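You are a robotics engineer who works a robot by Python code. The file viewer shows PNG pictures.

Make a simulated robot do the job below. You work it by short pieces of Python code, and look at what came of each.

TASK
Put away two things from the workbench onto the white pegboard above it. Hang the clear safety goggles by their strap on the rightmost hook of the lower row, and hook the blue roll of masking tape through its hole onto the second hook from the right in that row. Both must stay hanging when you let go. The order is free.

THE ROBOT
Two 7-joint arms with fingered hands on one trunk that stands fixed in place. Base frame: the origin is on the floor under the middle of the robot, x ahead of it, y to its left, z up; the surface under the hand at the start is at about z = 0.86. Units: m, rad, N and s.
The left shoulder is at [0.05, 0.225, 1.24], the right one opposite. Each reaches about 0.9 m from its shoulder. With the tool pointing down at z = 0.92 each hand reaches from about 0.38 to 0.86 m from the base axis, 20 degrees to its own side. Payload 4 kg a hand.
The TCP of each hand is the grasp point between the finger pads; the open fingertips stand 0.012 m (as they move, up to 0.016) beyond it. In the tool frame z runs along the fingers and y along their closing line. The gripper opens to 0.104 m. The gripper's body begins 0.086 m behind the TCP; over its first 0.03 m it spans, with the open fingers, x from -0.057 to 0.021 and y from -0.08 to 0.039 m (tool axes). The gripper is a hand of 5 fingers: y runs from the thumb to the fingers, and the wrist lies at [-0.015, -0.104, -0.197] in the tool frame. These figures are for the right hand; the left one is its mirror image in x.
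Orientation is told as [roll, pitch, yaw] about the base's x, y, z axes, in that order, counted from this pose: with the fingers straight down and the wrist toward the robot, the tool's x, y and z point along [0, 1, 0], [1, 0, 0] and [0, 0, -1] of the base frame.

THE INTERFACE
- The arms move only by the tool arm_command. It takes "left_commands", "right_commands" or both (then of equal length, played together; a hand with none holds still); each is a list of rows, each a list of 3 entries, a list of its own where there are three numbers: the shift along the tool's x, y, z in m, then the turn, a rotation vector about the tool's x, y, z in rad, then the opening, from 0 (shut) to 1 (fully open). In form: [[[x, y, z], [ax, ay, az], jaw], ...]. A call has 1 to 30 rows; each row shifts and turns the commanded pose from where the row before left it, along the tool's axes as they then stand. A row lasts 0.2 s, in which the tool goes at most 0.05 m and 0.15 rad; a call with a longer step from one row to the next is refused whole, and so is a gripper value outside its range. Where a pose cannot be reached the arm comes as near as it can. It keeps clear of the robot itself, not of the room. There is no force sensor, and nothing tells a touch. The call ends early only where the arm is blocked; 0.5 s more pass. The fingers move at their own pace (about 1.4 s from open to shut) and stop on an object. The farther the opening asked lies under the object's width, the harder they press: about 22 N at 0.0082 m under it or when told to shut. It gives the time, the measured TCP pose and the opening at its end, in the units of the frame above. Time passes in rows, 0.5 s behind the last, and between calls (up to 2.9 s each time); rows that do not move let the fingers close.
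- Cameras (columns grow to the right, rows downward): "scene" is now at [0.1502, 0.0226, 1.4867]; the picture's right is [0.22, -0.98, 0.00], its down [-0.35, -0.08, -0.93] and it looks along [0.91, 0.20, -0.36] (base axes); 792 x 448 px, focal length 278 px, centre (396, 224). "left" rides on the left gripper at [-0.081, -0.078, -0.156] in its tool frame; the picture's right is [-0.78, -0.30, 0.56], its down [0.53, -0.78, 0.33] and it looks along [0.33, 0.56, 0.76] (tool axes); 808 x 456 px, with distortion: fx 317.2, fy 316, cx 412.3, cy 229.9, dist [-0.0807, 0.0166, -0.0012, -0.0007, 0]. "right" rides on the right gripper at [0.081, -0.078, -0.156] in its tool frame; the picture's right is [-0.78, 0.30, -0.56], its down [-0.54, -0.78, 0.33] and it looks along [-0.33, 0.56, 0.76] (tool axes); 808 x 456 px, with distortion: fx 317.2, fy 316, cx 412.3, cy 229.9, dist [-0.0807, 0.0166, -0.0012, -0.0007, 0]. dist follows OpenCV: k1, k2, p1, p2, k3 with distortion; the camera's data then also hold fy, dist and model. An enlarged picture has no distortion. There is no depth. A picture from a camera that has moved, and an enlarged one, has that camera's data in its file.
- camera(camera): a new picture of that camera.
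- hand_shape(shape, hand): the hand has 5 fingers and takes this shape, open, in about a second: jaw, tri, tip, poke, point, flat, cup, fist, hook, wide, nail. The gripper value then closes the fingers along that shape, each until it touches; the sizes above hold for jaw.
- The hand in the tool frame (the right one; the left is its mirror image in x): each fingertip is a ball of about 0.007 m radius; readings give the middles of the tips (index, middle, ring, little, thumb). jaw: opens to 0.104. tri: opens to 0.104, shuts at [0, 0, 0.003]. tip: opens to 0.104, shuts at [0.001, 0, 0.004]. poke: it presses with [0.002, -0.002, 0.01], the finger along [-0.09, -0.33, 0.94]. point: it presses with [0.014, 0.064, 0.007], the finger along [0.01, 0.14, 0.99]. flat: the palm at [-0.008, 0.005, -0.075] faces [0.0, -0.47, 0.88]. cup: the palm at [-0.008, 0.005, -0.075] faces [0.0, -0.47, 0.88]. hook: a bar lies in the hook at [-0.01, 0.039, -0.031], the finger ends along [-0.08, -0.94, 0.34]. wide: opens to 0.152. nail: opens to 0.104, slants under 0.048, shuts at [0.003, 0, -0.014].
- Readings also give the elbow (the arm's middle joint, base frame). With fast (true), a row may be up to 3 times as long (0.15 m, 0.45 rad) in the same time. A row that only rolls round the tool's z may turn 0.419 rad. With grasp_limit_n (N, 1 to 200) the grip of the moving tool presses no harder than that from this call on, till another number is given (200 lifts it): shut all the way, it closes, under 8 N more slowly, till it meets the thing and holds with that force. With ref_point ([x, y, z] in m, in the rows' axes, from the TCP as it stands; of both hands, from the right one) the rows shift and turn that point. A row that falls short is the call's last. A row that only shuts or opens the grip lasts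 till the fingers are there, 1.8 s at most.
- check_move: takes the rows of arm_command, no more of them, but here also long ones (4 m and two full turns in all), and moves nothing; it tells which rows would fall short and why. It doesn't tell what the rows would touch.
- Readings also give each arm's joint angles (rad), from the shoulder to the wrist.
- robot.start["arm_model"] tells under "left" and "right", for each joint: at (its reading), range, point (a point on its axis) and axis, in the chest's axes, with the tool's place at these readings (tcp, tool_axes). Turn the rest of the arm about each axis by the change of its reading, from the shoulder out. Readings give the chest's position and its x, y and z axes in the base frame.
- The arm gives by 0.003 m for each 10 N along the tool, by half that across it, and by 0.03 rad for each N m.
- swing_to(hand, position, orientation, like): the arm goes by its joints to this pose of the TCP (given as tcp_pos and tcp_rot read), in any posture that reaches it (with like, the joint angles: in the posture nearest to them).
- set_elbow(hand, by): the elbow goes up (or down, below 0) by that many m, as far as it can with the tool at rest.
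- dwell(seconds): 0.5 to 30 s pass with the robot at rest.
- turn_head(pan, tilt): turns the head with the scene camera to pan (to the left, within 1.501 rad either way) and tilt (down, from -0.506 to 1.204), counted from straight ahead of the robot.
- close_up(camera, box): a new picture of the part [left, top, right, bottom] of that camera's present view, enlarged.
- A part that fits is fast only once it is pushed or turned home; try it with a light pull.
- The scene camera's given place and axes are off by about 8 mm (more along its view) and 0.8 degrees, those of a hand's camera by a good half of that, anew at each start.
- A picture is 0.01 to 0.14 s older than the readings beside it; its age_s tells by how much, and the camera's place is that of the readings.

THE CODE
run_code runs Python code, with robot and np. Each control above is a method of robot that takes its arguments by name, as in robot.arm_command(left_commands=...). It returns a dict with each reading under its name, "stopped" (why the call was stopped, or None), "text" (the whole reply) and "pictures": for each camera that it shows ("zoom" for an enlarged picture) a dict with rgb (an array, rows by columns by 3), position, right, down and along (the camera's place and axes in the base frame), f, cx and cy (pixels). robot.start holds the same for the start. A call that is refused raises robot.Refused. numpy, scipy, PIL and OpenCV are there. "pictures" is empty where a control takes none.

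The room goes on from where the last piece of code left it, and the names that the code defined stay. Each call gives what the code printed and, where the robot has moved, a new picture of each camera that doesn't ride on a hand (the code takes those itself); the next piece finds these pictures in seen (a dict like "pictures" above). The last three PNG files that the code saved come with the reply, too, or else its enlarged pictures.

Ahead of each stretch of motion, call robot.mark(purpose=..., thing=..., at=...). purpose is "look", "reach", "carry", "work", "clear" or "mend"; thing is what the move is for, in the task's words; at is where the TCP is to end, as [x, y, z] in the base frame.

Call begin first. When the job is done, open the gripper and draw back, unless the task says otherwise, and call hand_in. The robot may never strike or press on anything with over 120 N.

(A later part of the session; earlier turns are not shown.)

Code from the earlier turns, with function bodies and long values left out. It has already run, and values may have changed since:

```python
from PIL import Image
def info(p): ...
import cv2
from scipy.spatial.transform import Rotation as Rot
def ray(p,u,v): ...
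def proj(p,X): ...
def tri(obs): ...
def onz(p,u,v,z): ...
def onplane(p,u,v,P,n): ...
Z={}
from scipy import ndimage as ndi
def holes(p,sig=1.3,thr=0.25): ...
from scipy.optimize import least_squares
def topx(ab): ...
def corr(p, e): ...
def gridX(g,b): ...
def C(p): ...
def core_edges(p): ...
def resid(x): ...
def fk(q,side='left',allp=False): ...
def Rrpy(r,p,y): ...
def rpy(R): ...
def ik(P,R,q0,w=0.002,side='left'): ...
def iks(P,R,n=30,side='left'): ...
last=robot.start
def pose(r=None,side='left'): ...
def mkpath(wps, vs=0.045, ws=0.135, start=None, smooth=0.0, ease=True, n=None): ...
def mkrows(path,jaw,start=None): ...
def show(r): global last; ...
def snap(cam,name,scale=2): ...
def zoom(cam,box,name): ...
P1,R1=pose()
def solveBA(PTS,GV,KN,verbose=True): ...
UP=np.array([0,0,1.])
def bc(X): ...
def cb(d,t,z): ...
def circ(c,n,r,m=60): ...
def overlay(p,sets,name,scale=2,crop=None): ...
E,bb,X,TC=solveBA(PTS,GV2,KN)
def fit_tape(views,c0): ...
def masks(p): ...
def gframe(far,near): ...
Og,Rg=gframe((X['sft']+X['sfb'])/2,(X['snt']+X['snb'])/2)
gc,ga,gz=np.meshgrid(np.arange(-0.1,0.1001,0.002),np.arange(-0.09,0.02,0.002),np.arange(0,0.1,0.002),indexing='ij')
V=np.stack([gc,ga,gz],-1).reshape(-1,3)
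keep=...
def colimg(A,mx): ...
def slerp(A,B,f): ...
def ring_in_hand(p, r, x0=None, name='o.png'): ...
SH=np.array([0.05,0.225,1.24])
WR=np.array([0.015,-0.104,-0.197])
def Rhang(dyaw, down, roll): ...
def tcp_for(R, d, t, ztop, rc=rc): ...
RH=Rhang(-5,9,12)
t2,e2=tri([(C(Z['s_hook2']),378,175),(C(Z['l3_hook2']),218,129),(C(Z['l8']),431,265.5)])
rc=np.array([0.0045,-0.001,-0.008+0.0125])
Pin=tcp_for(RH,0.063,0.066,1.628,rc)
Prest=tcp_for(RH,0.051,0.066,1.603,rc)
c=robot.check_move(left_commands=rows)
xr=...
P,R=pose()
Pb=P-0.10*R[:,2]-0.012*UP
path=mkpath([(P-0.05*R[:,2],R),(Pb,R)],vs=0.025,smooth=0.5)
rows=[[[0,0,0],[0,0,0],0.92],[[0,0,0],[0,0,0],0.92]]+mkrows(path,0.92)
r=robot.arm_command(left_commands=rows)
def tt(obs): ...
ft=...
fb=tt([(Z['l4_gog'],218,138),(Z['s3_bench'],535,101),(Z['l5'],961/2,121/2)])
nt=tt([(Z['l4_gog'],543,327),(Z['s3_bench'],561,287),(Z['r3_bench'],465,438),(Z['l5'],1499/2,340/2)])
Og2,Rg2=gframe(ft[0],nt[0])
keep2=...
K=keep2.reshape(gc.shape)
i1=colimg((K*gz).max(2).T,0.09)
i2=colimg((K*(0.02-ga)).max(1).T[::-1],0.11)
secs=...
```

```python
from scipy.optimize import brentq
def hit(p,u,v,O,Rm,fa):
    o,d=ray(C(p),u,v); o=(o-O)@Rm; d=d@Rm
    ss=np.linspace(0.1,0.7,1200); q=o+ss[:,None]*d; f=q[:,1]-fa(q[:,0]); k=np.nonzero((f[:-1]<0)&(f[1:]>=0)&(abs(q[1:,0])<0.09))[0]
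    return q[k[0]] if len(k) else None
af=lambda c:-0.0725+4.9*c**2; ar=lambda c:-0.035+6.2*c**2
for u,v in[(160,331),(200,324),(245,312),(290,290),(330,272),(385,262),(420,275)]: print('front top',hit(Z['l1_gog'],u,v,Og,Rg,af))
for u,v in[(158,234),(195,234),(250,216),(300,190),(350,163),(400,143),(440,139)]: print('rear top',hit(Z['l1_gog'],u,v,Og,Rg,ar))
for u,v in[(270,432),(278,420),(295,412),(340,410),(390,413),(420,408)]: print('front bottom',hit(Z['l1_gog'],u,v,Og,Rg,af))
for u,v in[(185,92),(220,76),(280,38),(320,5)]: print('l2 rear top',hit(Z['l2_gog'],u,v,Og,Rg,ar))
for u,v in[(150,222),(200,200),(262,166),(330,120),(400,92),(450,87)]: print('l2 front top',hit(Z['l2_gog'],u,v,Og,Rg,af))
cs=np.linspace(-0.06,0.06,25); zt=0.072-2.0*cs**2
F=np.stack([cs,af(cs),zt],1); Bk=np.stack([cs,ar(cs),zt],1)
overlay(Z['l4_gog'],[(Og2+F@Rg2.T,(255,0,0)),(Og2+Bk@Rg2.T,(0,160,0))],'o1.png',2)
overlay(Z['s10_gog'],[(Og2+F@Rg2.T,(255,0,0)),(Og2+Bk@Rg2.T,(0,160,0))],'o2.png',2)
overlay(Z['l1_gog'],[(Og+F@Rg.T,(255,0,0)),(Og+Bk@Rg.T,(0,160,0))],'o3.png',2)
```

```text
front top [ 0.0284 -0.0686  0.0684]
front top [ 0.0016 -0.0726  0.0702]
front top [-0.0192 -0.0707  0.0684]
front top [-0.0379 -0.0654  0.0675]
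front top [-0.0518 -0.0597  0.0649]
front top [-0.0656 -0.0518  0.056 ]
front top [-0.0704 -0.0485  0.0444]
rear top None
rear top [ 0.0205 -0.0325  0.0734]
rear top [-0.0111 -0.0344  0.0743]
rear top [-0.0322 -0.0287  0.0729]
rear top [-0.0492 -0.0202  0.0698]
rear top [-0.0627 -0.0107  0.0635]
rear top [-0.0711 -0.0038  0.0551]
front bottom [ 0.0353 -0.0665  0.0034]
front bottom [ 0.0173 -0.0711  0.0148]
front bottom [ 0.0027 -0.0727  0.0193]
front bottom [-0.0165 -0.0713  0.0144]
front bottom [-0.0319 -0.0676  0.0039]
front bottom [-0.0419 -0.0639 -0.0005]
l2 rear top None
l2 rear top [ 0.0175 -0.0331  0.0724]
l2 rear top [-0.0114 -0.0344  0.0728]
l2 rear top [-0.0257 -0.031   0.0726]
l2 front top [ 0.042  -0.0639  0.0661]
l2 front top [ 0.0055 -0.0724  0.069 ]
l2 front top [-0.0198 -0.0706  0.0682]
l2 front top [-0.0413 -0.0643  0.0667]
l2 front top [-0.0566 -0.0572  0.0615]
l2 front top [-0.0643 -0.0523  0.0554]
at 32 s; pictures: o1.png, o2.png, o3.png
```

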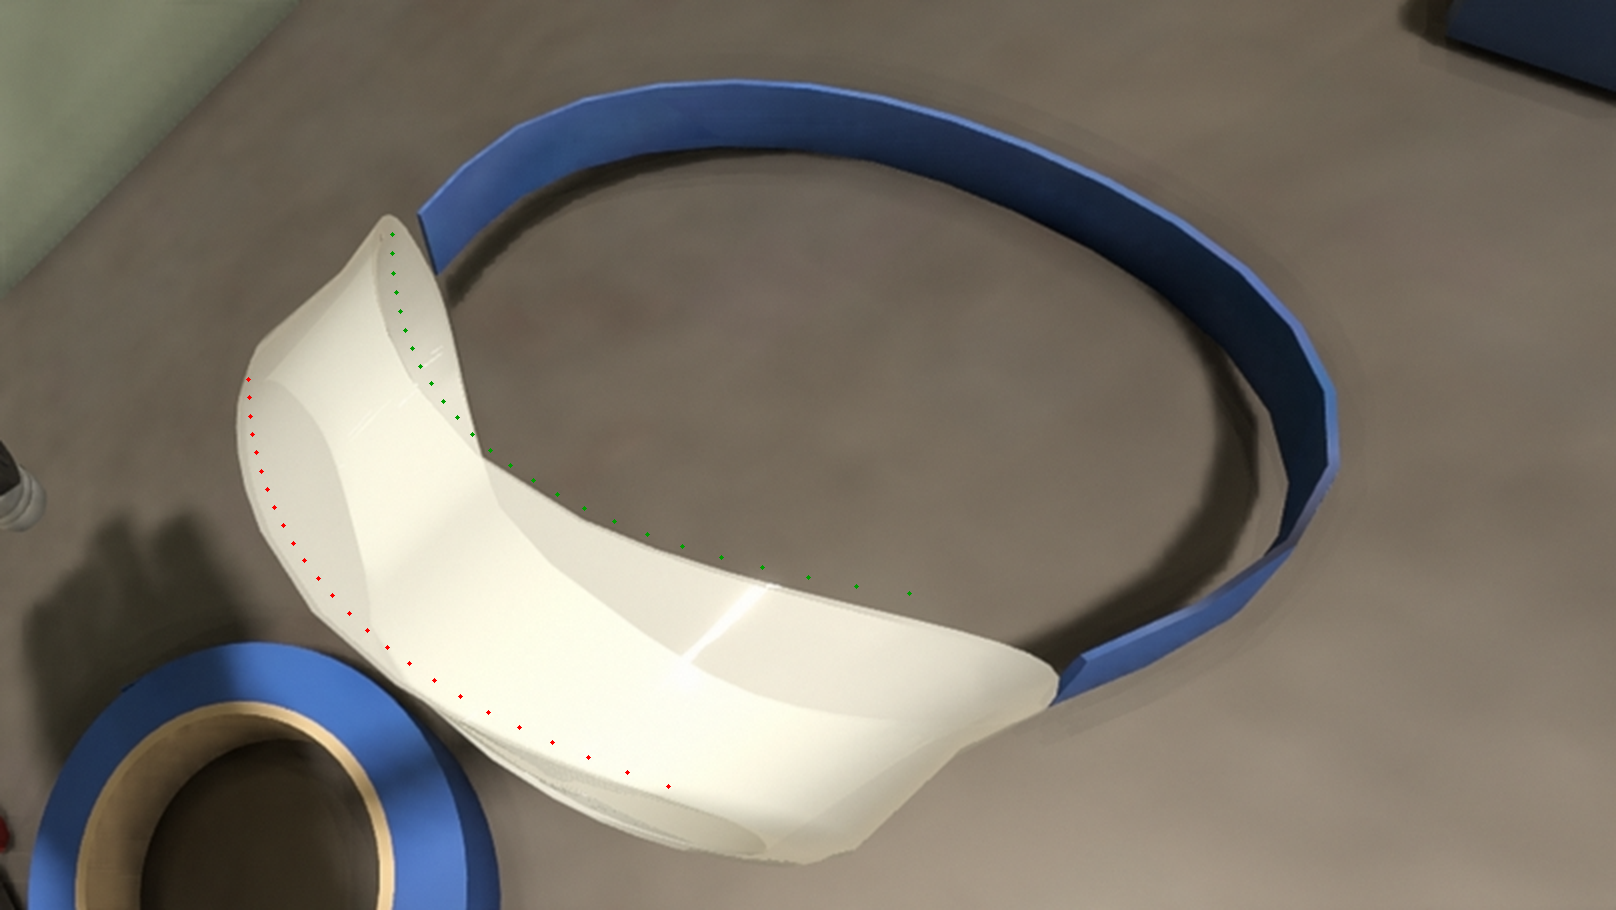

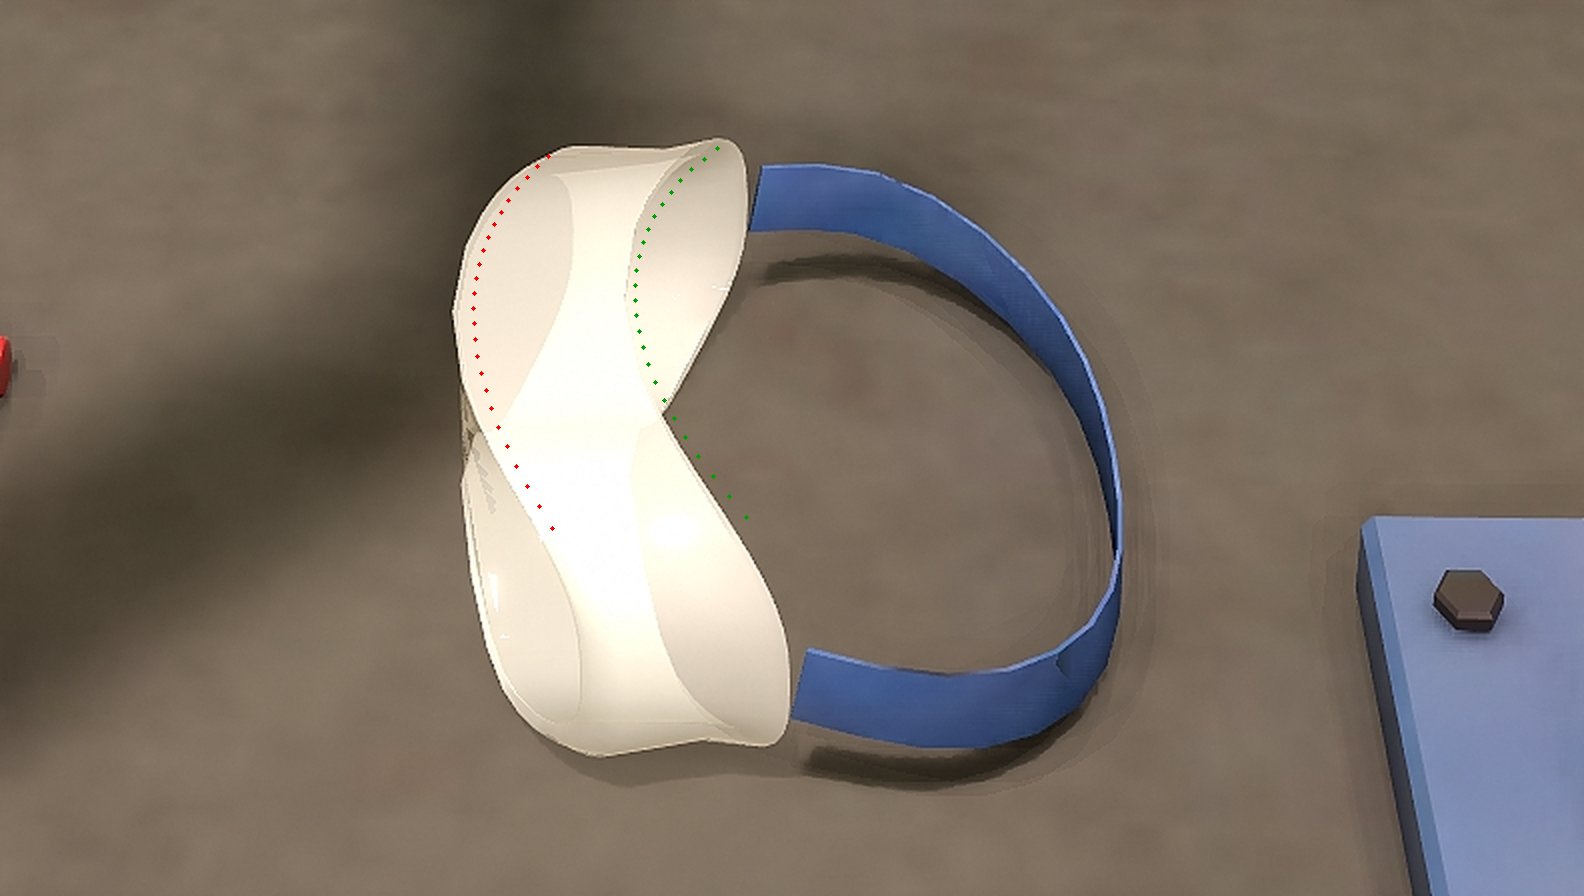

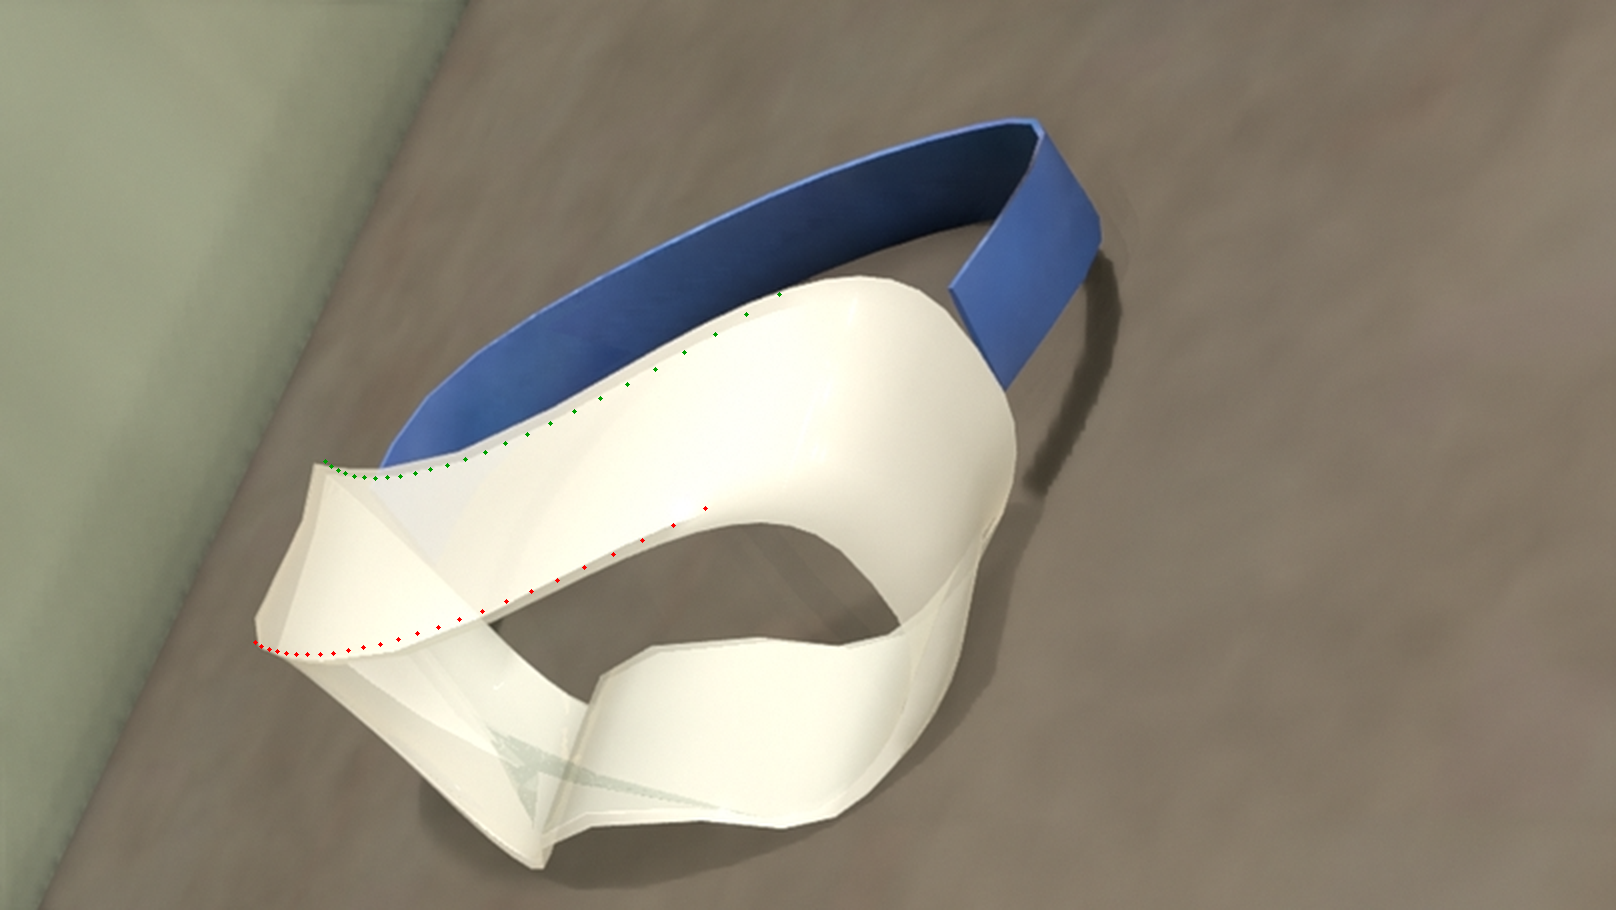

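```python
cg,ag=Rg2[:,0],Rg2[:,1]
yawG=np.arctan2(ag[1],ag[0])+np.radians(3)
RG=Rot.from_rotvec(ag*np.radians(0)).as_matrix()@Rot.from_euler('z',yawG).as_matrix()@Rrpy(0,-np.radians(15),0)
PG=Og2+Rg2@np.array([-0.006,-0.059,0.049]); print(PG,np.linalg.norm(PG+RG@WR-SH),RG)
Ph=PG+[0,0,0.075]
P,R=pose()
path=mkpath([(np.array([0.705,0.235,1.41]),slerp(R,RG,0.25)),(Ph+[-0.005,0,0.06],RG),(Ph,RG)],smooth=1.0)
c=robot.check_move(left_commands=mkrows(path+[(PG,RG)],0.72)); print(len(path),c['text'])
for p,r_ in path[:8]: print(bc(p),bc(p+r_@np.array([0,0.07,0.01])))
if 'every row' in c['text']:
    robot.mark(purpose='reach',thing='clear safety goggles',at=PG.round(3).tolist())
    r=robot.hand_shape(shape='tri',hand='left'); show(r)
    r=robot.arm_command(left_commands=mkrows(path,np.linspace(0.98,0.72,len(path))),grasp_limit_n=10); show(r)
    snap('left','l11'); zoom('scene',[290,270,450,380],'s11'); zoom('right',[160,90,340,210],'r11')
```

```text
[0.7269 0.203  0.909 ] 0.6724021092527501 [[ 0.9391  0.3318  0.0889]
 [ 0.3435 -0.9071 -0.2431]
 [ 0.      0.2588 -0.9659]]
17 every row is in reach
left fingertips at the last pose, as now bent (base frame): [[0.746, 0.132, 0.939], [0.762, 0.137, 0.937], [0.778, 0.144, 0.94], [0.79, 0.158, 0.96], [0.701, 0.274, 0.898]]
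[0.1699 0.0729 1.5481] [0.1458 0.0823 1.6139]
[0.1893 0.075  1.5081] [0.1615 0.0782 1.573 ]
[0.2082 0.077  1.4682] [0.1772 0.0737 1.5317]
[0.2239 0.0781 1.429 ] [0.1904 0.068  1.4904]
[0.2328 0.0774 1.3913] [0.1973 0.0602 1.45  ]
[0.2352 0.0749 1.355 ] [0.1984 0.0502 1.4101]
[0.2347 0.0716 1.3193] [0.1977 0.0396 1.3703]
[0.2338 0.0682 1.2837] [0.1975 0.0291 1.33  ]
{'stopped': None, 'time_s': 32.5, 'left_tcp_pos': [0.7829, 0.243, 1.5706], 'left_tcp_rot': [-0.913, -1.312, 1.059], 'left_grip_width': 0.1015, 'left_joint angles': [1.906, 0.539, -1.347, 1.197, -0.105, -0.878, 1.566], 'left_elbow': [0.3419, 0.3886, 1.3481]}
tips [[-0.0078, 0.0592, 0.0018], [0.0086, 0.0602, 0.0041], [0.026, -0.0073, -0.0524], [0.0366, -0.0083, -0.0561], [-0.001, -0.0601, 0.0016]]
{'stopped': None, 'time_s': 36.4, 'left_tcp_pos': [0.7274, 0.2001, 0.9857], 'left_tcp_rot': [-0.003, -0.267, -1.216], 'left_grip_width': 0.0743, 'left_joint angles': [1.618, 0.45, -2.215, 0.653, -0.038, 1.021, 1.573], 'left_elbow': [0.3725, 0.363, 1.243]}
tips [[-0.0084, 0.0437, 0.0039], [0.0083, 0.0441, 0.0042], [0.0249, -0.0075, -0.0551], [0.0358, -0.0075, -0.0612], [0.0007, -0.0449, 0.0032]]
at 36 s; pictures: scene, l11.png, s11.png, r11.png
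```

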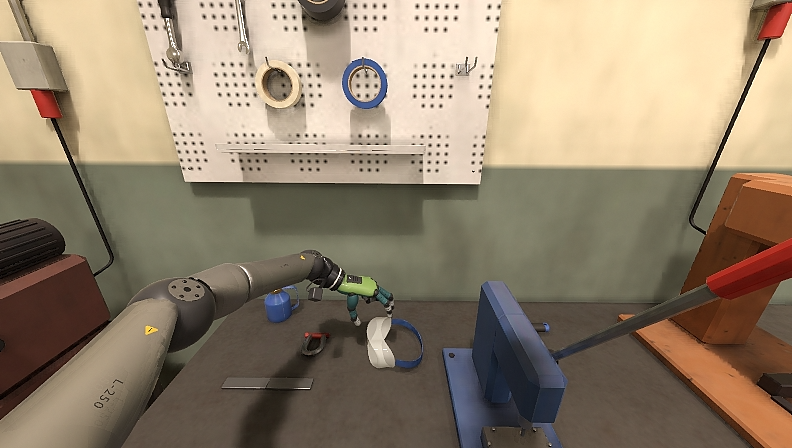

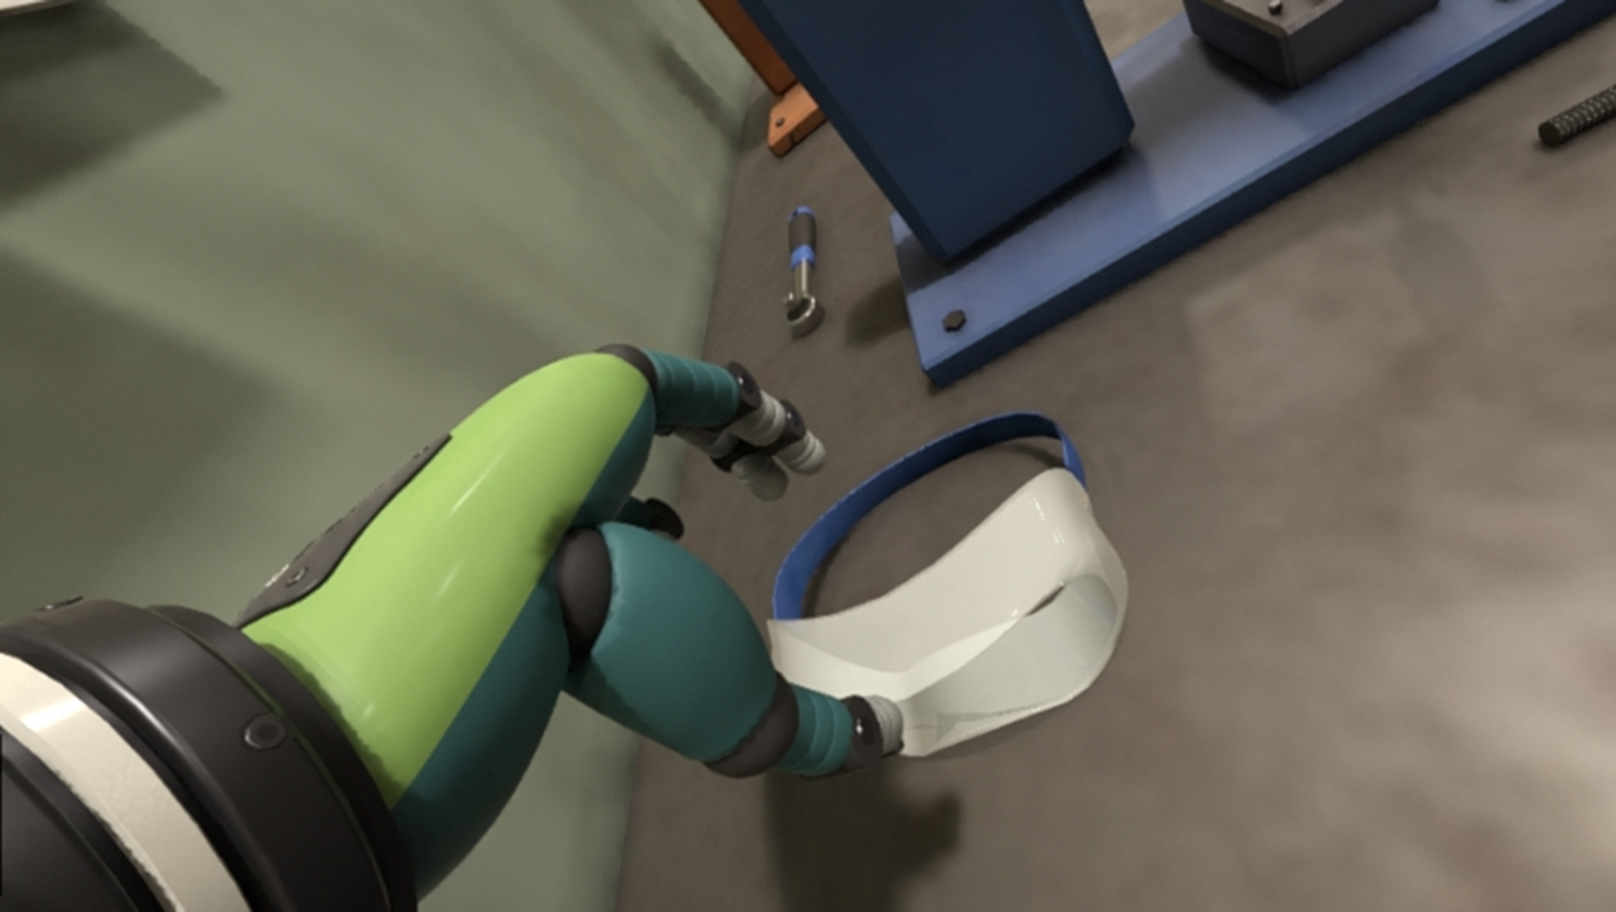

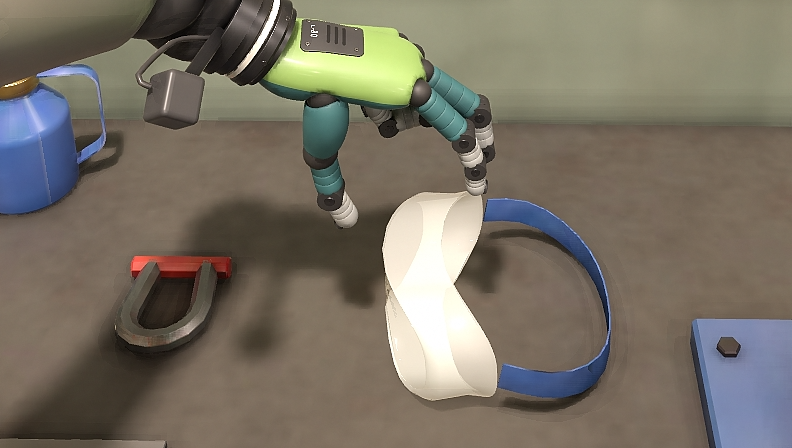

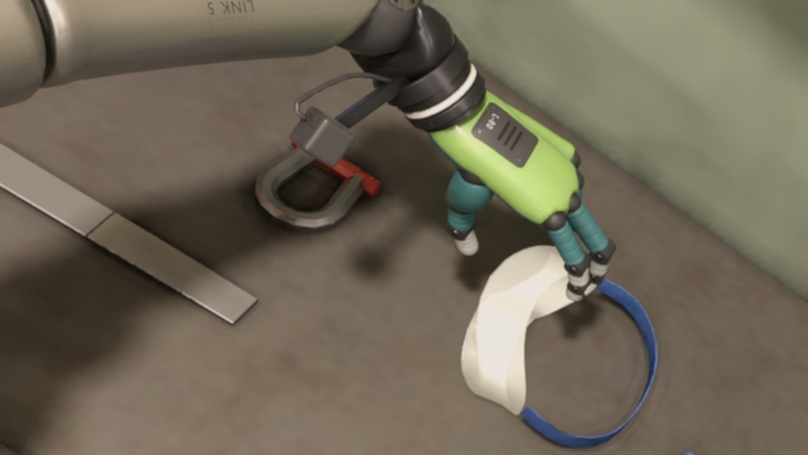

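```python
P,R=pose()
k=onplane(C(Z['l11']),665/2,518/2,P+R[:,0]*0.022,R[:,0]); kt=R.T@(k-P); print('curled PIP',kt,'at grasp, goggle frame',(PG+RG@kt-Og2)@Rg2)
if ((PG+RG@kt-Og2)@Rg2)[2]>0.083:
    robot.mark(purpose='reach',thing='clear safety goggles',at=PG.round(3).tolist())
    path=mkpath([(PG,RG)],vs=0.025); rows=mkrows(path,0.72)+[[[0,0,0],[0,0,0],0.25]]
    r=robot.arm_command(left_commands=rows,grasp_limit_n=9); show(r)
    P,R=pose(); print((P+np.array(last['left_fingertips'])@R.T-Og2)@Rg2)
    snap('left','l12'); zoom('scene',[330,295,450,380],'s12'); zoom('right',[220,120,340,215],'r12')
```

```text
curled PIP [ 0.022   0.0219 -0.0351] at grasp, goggle frame [ 0.0166 -0.0481  0.0886]
{'stopped': None, 'time_s': 39.3, 'left_tcp_pos': [0.7282, 0.2044, 0.907], 'left_tcp_rot': [-0.001, -0.257, -1.224], 'left_grip_width': 0.039, 'left_joint angles': [1.422, 0.354, -2.159, 0.403, -0.028, 1.091, 1.468], 'left_elbow': [0.3761, 0.3335, 1.1792]}
tips [[-0.0076, 0.0244, 0.0035], [0.0079, 0.0249, 0.0032], [0.0253, -0.0071, -0.0598], [0.0364, -0.0082, -0.0659], [0.0007, -0.03, 0.003]]
[[-0.0108 -0.0352  0.0498]
 [ 0.0047 -0.0355  0.0502]
 [ 0.0199 -0.0832  0.103 ]
 [ 0.0309 -0.0864  0.1086]
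 [-0.005  -0.0882  0.0365]]
at 39 s; pictures: scene, l12.png, s12.png, r12.png
```

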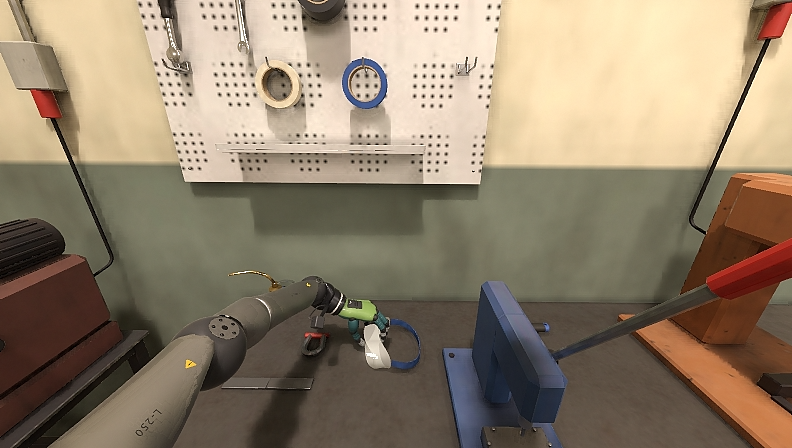

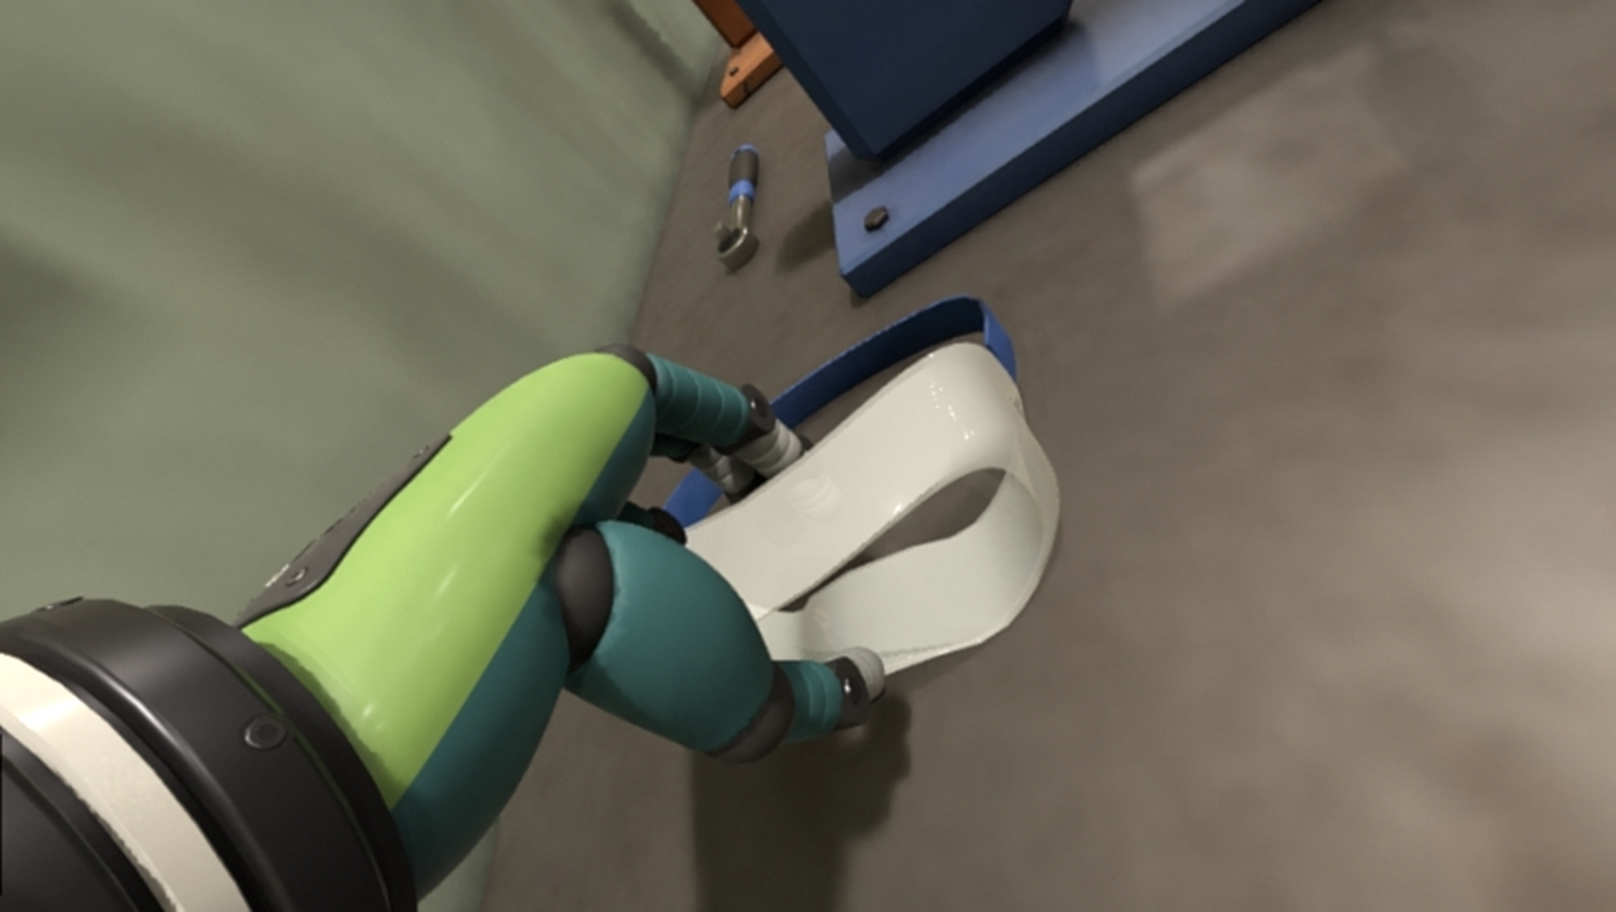

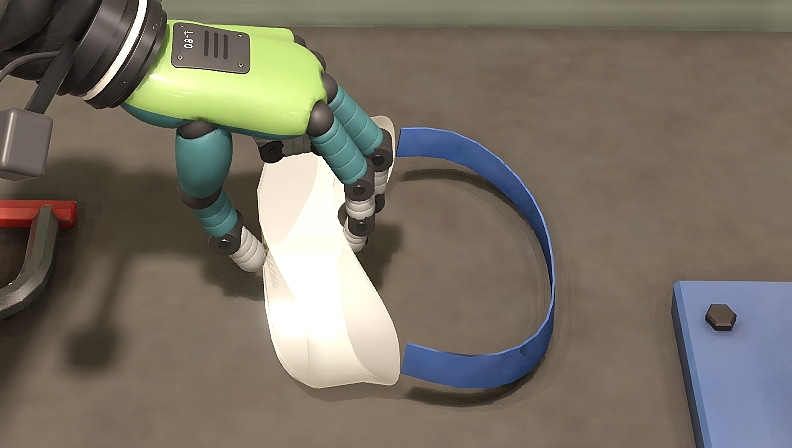

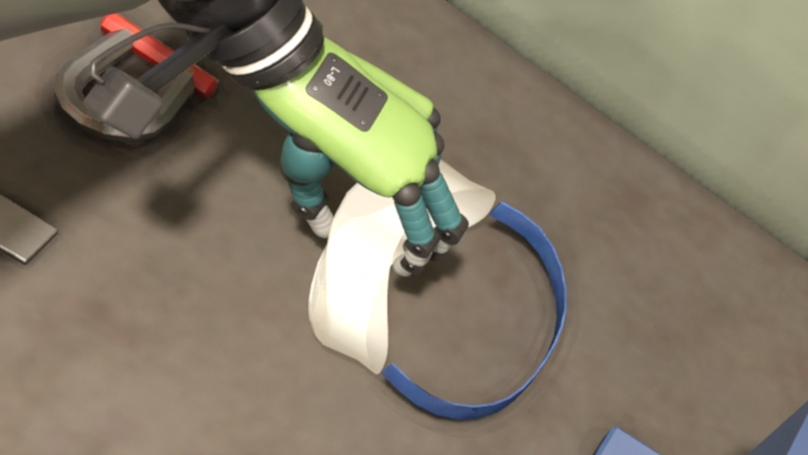

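```python
r12=dict(last)
robot.mark(purpose='carry',thing='clear safety goggles',at=[0.86,0.0,1.48])
P,R=pose()
path=mkpath([(P+[-0.004,0,0.025],R),(P+[-0.02,0,0.065],R)],vs=0.022,smooth=0.5)
r=robot.arm_command(left_commands=mkrows(path,0.25)); show(r); r13=dict(r)
snap('left','l13'); zoom('scene',[325,280,445,365],'s13'); zoom('right',[220,120,340,215],'r13')
```

```text
{'stopped': None, 'time_s': 40.8, 'left_tcp_pos': [0.7079, 0.2029, 0.9721], 'left_tcp_rot': [-0.001, -0.257, -1.224], 'left_grip_width': 0.0381, 'left_joint angles': [1.635, 0.527, -2.197, 0.812, -0.093, 0.941, 1.571], 'left_elbow': [0.3602, 0.3865, 1.2491]}
tips [[-0.0076, 0.0244, 0.0035], [0.0094, 0.0252, 0.0035], [0.0254, -0.0054, -0.065], [0.0376, -0.0062, -0.0714], [0.0007, -0.03, 0.003]]
at 41 s; pictures: scene, l13.png, s13.png, r13.png
```

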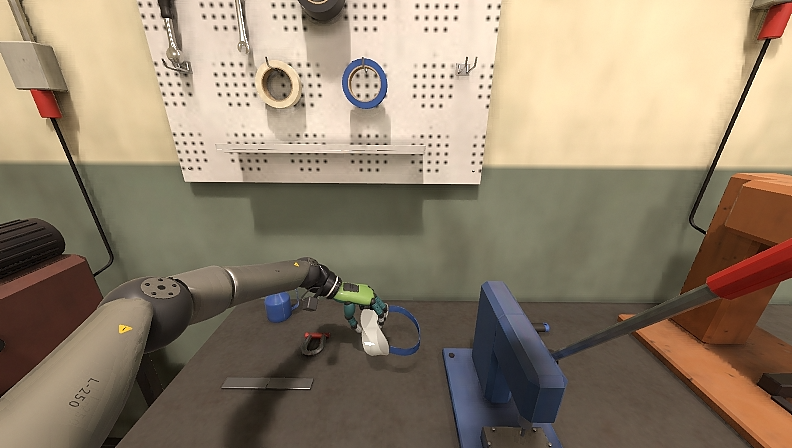

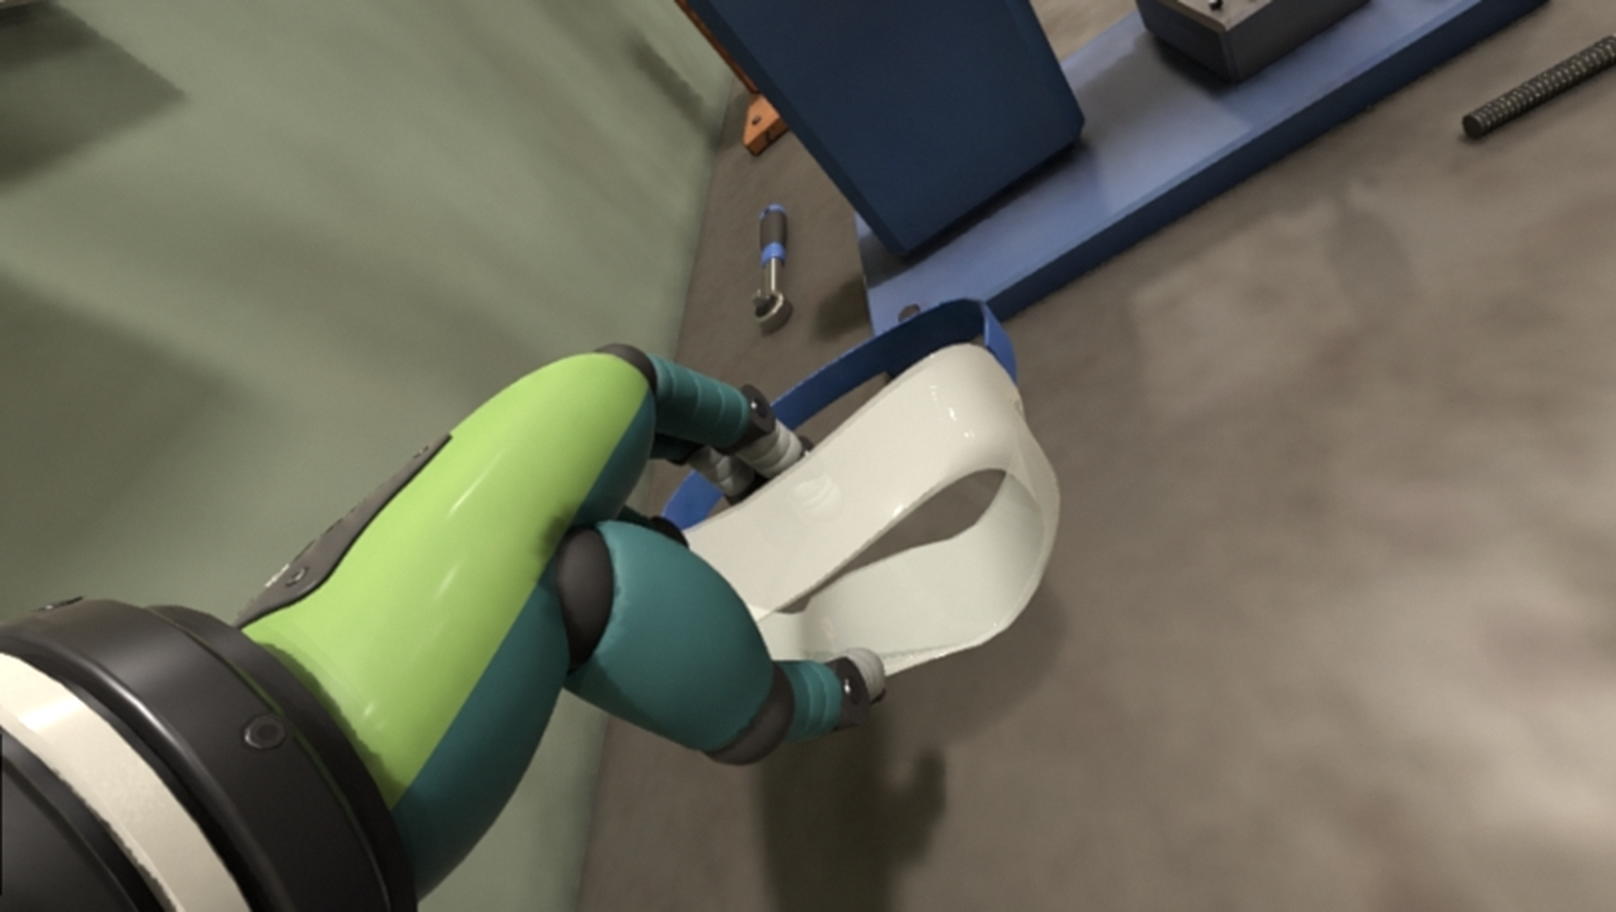

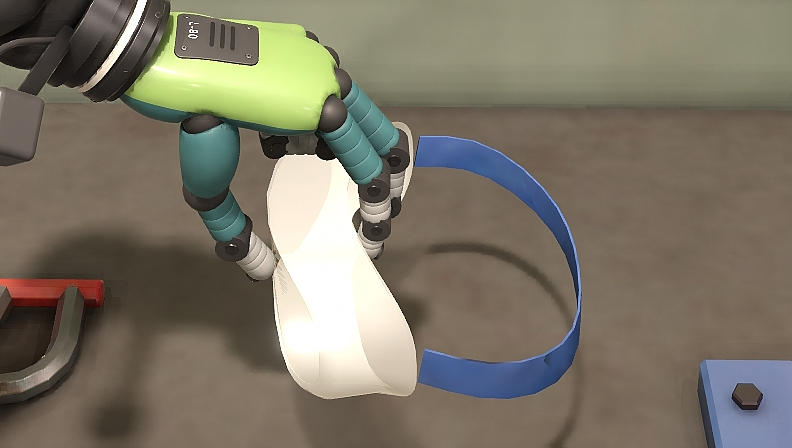

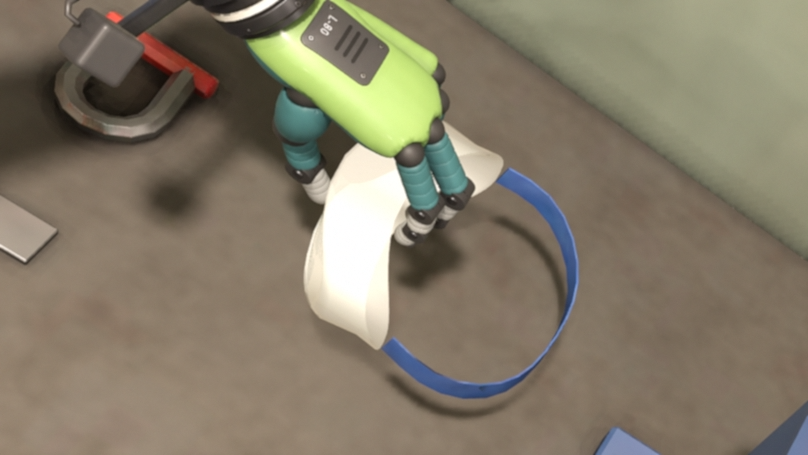

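```python
from scipy.spatial import cKDTree
def strap_model(sh,m=300):
    A,B,ex,sl,w=sh; th=np.linspace(0,np.pi,m)
    c=A*np.sign(np.cos(th))*abs(np.cos(th))**ex; a=B*abs(np.sin(th))**ex
    # resample by arc length
    s=np.r_[0,np.cumsum(np.hypot(np.diff(c),np.diff(a)))]; si=np.linspace(0,s[-1],m); c=np.interp(si,s,c); a=np.interp(si,s,a)
    z=0.0355+sl*a
    top=np.stack([c,a,z+w/2],1); bot=np.stack([c,a,z-w/2],1)
    ends=np.concatenate([np.linspace(top[0],bot[0],25),np.linspace(top[-1],bot[-1],25)])
    return top,bot,ends
def blue_edge(p,seed_pts,maxd=25):
    a=cv2.GaussianBlur(p['rgb'],(3,3),0).astype(int); b=((a[...,2]-a[...,0])>14).astype(np.uint8)
    cs,_=cv2.findContours(b,cv2.RETR_LIST,cv2.CHAIN_APPROX_NONE); e=np.concatenate([c[:,0] for c in cs if len(c)>40])+0.5
    d,_=cKDTree(seed_pts).query(e); return e[d<maxd][::3]
def fit_strap(views,r,T0,sh,free_shape=False,maxd=25):
    P,R=pose(r); O0,Rm0=T0
    def world(x,pts): return P+(O0+x[:3]+pts@(Rm0@Rot.from_rotvec(x[3:6]).as_matrix()).T)@R.T
    x=np.r_[np.zeros(6),sh]
    for md in(maxd,8):
        M=np.concatenate(strap_model(x[6:])); es={k:blue_edge(Z[k],proj(C(Z[k]),world(x,M)),md*(1 if Z[k].get('dist') is None else 0.4)) for k in views}
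        def f(x):
            M=world(x,np.concatenate(strap_model(x[6:],900))); out=[cKDTree(proj(C(Z[k]),M)).query(es[k])[0] for k in views]
            out.append((x[6:]-sh)*([1e3,1e3,30,1e4,1e3] if free_shape else 1e5)); return np.concatenate(out)
        o=least_squares(f,x,loss='cauchy',f_scale=2.0,x_scale=[.002]*3+[.02]*3+[.002,.002,.05,.02,.002],diff_step=None); x=o.x
    print('fit',x,np.median(abs(o.fun)))
    return (O0+x[:3],Rm0@Rot.from_rotvec(x[3:6]).as_matrix()),x[6:]
P12,R12=pose(r12)
T0=(R12.T@(Og2-0.006*ag-P12),R12.T@Rg2)
TG,sh=fit_strap(['s13','r13'],r13,T0,np.array([0.078,0.079,0.8,0,0.019]),True)
print(TG)
def gw(pts,P,R,T=None):
    T=T or TG; return P+(T[0]+np.atleast_2d(pts)@T[1].T)@R.T
P,R=pose(); M=np.concatenate(strap_model(sh,50))
for k in('s13','r13','l13'): overlay(Z[k],[(gw(M,P,R),(255,0,0))],'o'+k+'.png',2 if k=='l13' else 1)
print('strap back in tool',TG[0]+TG[1]@np.array([0,sh[1],0.0355]),'a axis in tool',TG[1][:,1])
```

```text
fit [-0.0026 -0.0148 -0.0126 -0.2248  0.1065 -0.0383  0.0823  0.0855  0.6961
 -0.      0.0166] 1.6060945244106626
(array([-0.0008,  0.0256,  0.0466]), array([[ 0.995 , -0.0208,  0.098 ],
       [-0.0272,  0.8852,  0.4644],
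       [ 0.0964,  0.4648, -0.8802]]))
strap back in tool [0.0009 0.1178 0.0551] a axis in tool [-0.0208  0.8852  0.4648]
at 41 s; pictures: os13.png, or13.png, ol13.png
```

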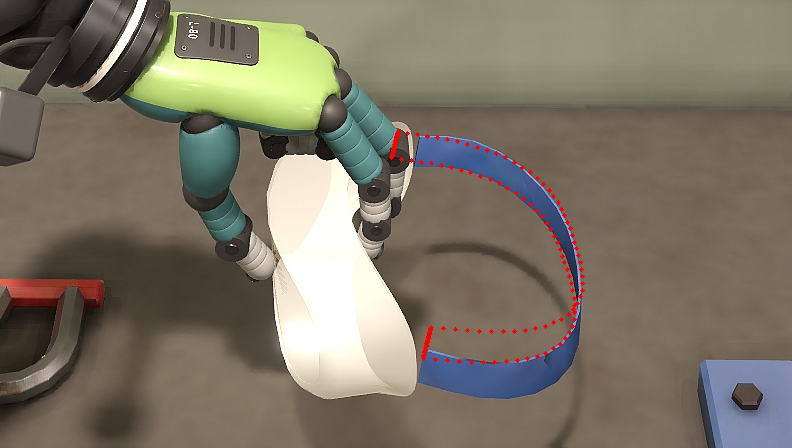

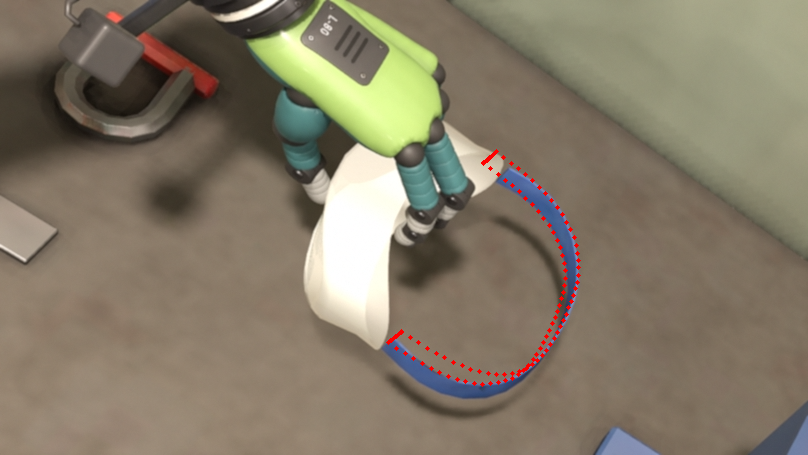

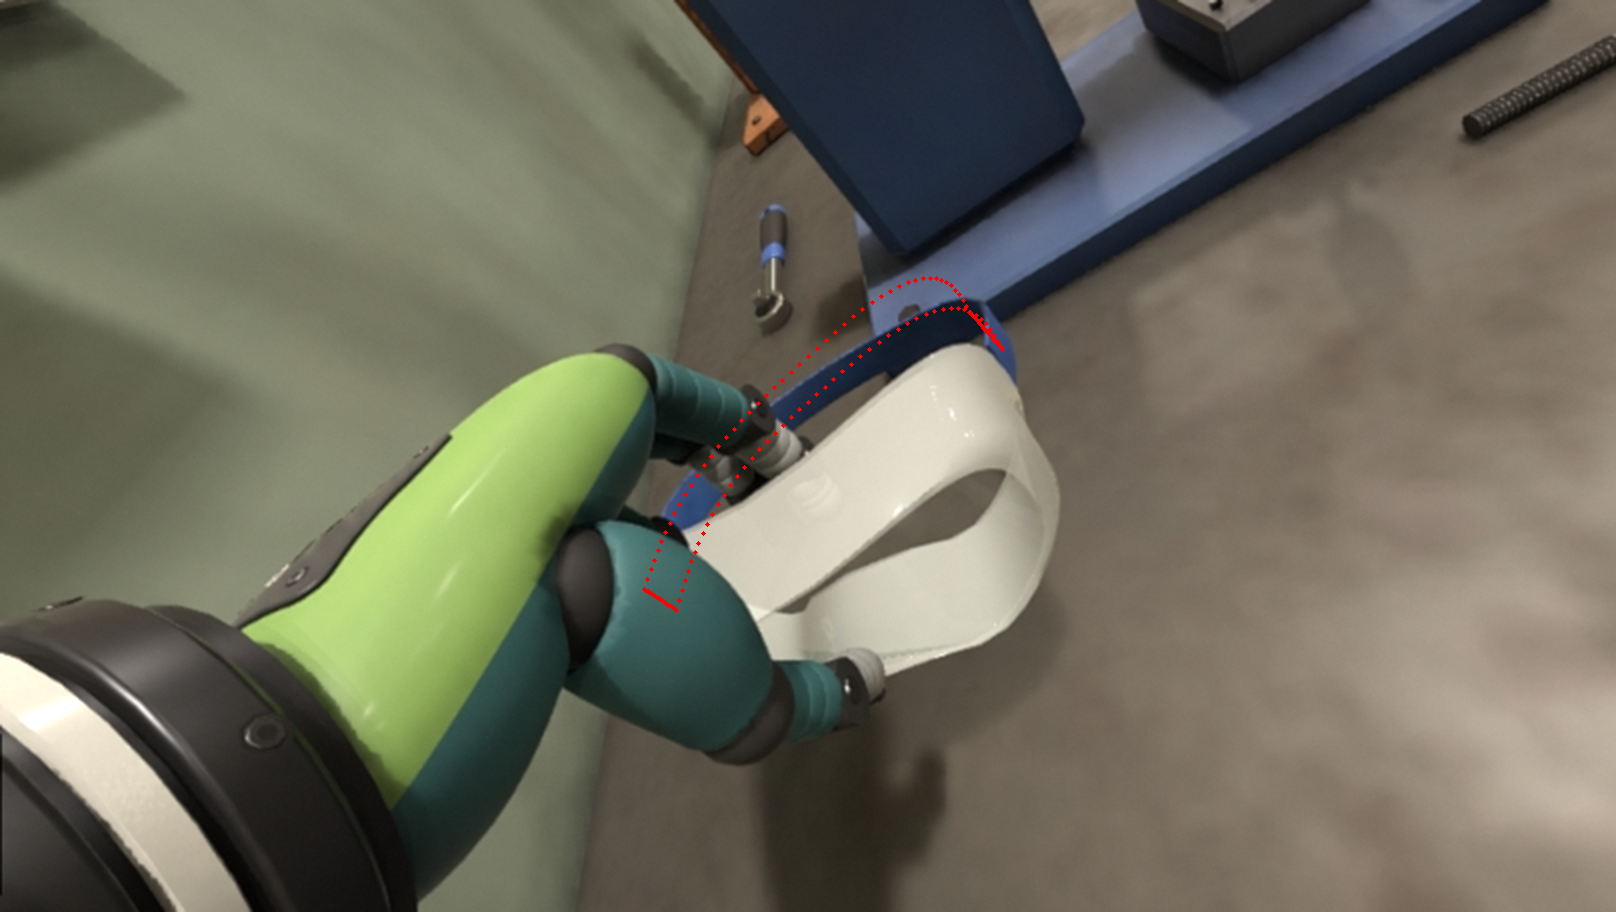

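```python
def fit_lab(L,Kp,r,T0,sh,free=False):
    P,R=pose(r); O0,Rm0=T0
    def world(x,pts): return P+(O0+x[:3]+pts@(Rm0@Rot.from_rotvec(x[3:6]).as_matrix()).T)@R.T
    def f(x):
        top,bot,_=strap_model(x[6:],1500); W={'t':world(x,top),'b':world(x,bot)}; out=[]
        for k,e,pts in L:
            uv=proj(C(Z[k]),W[e]); d,i=cKDTree(uv).query(pts); i=np.clip(i,1,len(uv)-2); tg=uv[i+1]-uv[i-1]; tg/=np.linalg.norm(tg,axis=1)[:,None]
            dv=np.array(pts)-uv[i]; out.append((dv[:,0]*tg[:,1]-dv[:,1]*tg[:,0])/(1.5 if Z[k].get('dist') is None else 0.8))
        for k,e,i,uv in Kp: out.append((proj(C(Z[k]),W[e][i])[0]-uv)/1.5)
        out.append((x[6:]-sh)*([300,300,10,10,1e3] if free else 1e5)); out.append(x[:6]*[50,50,50,3,3,3]); return np.concatenate(out)
    o=least_squares(f,np.r_[np.zeros(6),sh],loss='soft_l1',x_scale=[.002]*3+[.02]*3+[.002,.002,.05,.02,.002]); x=o.x
    print('fit',x,np.sqrt(np.mean(o.fun**2)))
    return (O0+x[:3],Rm0@Rot.from_rotvec(x[3:6]).as_matrix()),x[6:]
L=[('s13','t',[(452,137),(485,145),(515,162),(545,190),(566,225),(577,260),(563,343),(545,355),(510,362),(470,361)]),
('s13','b',[(460,168),(495,178),(530,203),(555,240),(460,395),(500,398),(535,392),(562,376)]),
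('r13','t',[(540,186),(562,215),(576,250),(505,380),(480,384),(450,379),(420,364)]),
('r13','b',[(530,203),(555,235),(410,375),(440,392),(475,398)]),
('l13','t',np.array([(690,475),(775,403),(840,358),(900,322),(950,300)])/2),
('l13','b',np.array([(840,397),(885,372)])/2)]
Kp=[('s13','t',0,(420,136)),('s13','b',0,(416,165)),('s13','t',-1,(424,349)),('s13','b',-1,(418,383)),('r13','t',0,(510,167)),('r13','b',0,(497,181)),('r13','t',-1,(394,338)),('r13','b',-1,(383,349))]
TG,sh=fit_lab(L,Kp,r13,T0,np.array([0.078,0.079,0.8,-0.1,0.019]),True)
P,R=pose(); M=np.concatenate(strap_model(sh,50))
for k in('s13','r13','l13'): overlay(Z[k],[(gw(M,P,R),(255,0,0))],'o'+k+'.png',2 if k=='l13' else 1)
Sg=np.array([0,sh[1],0.0355+sh[3]*sh[1]])
print('strap back in tool',TG[0]+TG[1]@Sg,'a axis in tool',TG[1][:,1],TG)
```

```text
code39:5: RuntimeWarning: divide by zero encountered in power
  c=A*np.sign(np.cos(th))*abs(np.cos(th))**ex; a=B*abs(np.sin(th))**ex
numpy/_core/function_base.py:162: RuntimeWarning: invalid value encountered in multiply
  y *= step
Traceback (most recent call last):
  File "code40", line 22, in <module>
    TG,sh=fit_lab(L,Kp,r13,T0,np.array([0.078,0.079,0.8,-0.1,0.019]),True)
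          ~~~~~~~^^^^^^^^^^^^^^^^^^^^^^^^^^^^^^^^^^^^^^^^^^^^^^^^^^^^^^^^^
  File "code40", line 12, in fit_lab
    o=least_squares(f,np.r_[np.zeros(6),sh],loss='soft_l1',x_scale=[.002]*3+[.02]*3+[.002,.002,.05,.02,.002]); x=o.x
  File "code40", line 8, in f
    uv=proj(C(Z[k]),W[e]); d,i=cKDTree(uv).query(pts); i=np.clip(i,1,len(uv)-2); tg=uv[i+1]-uv[i-1]; tg/=np.linalg.norm(tg,axis=1)[:,None]
                               ~~~~~~~^^^^
ValueError: data must be finite, check for nan or inf values
at 41 s; pictures: none, as the robot has not moved
```

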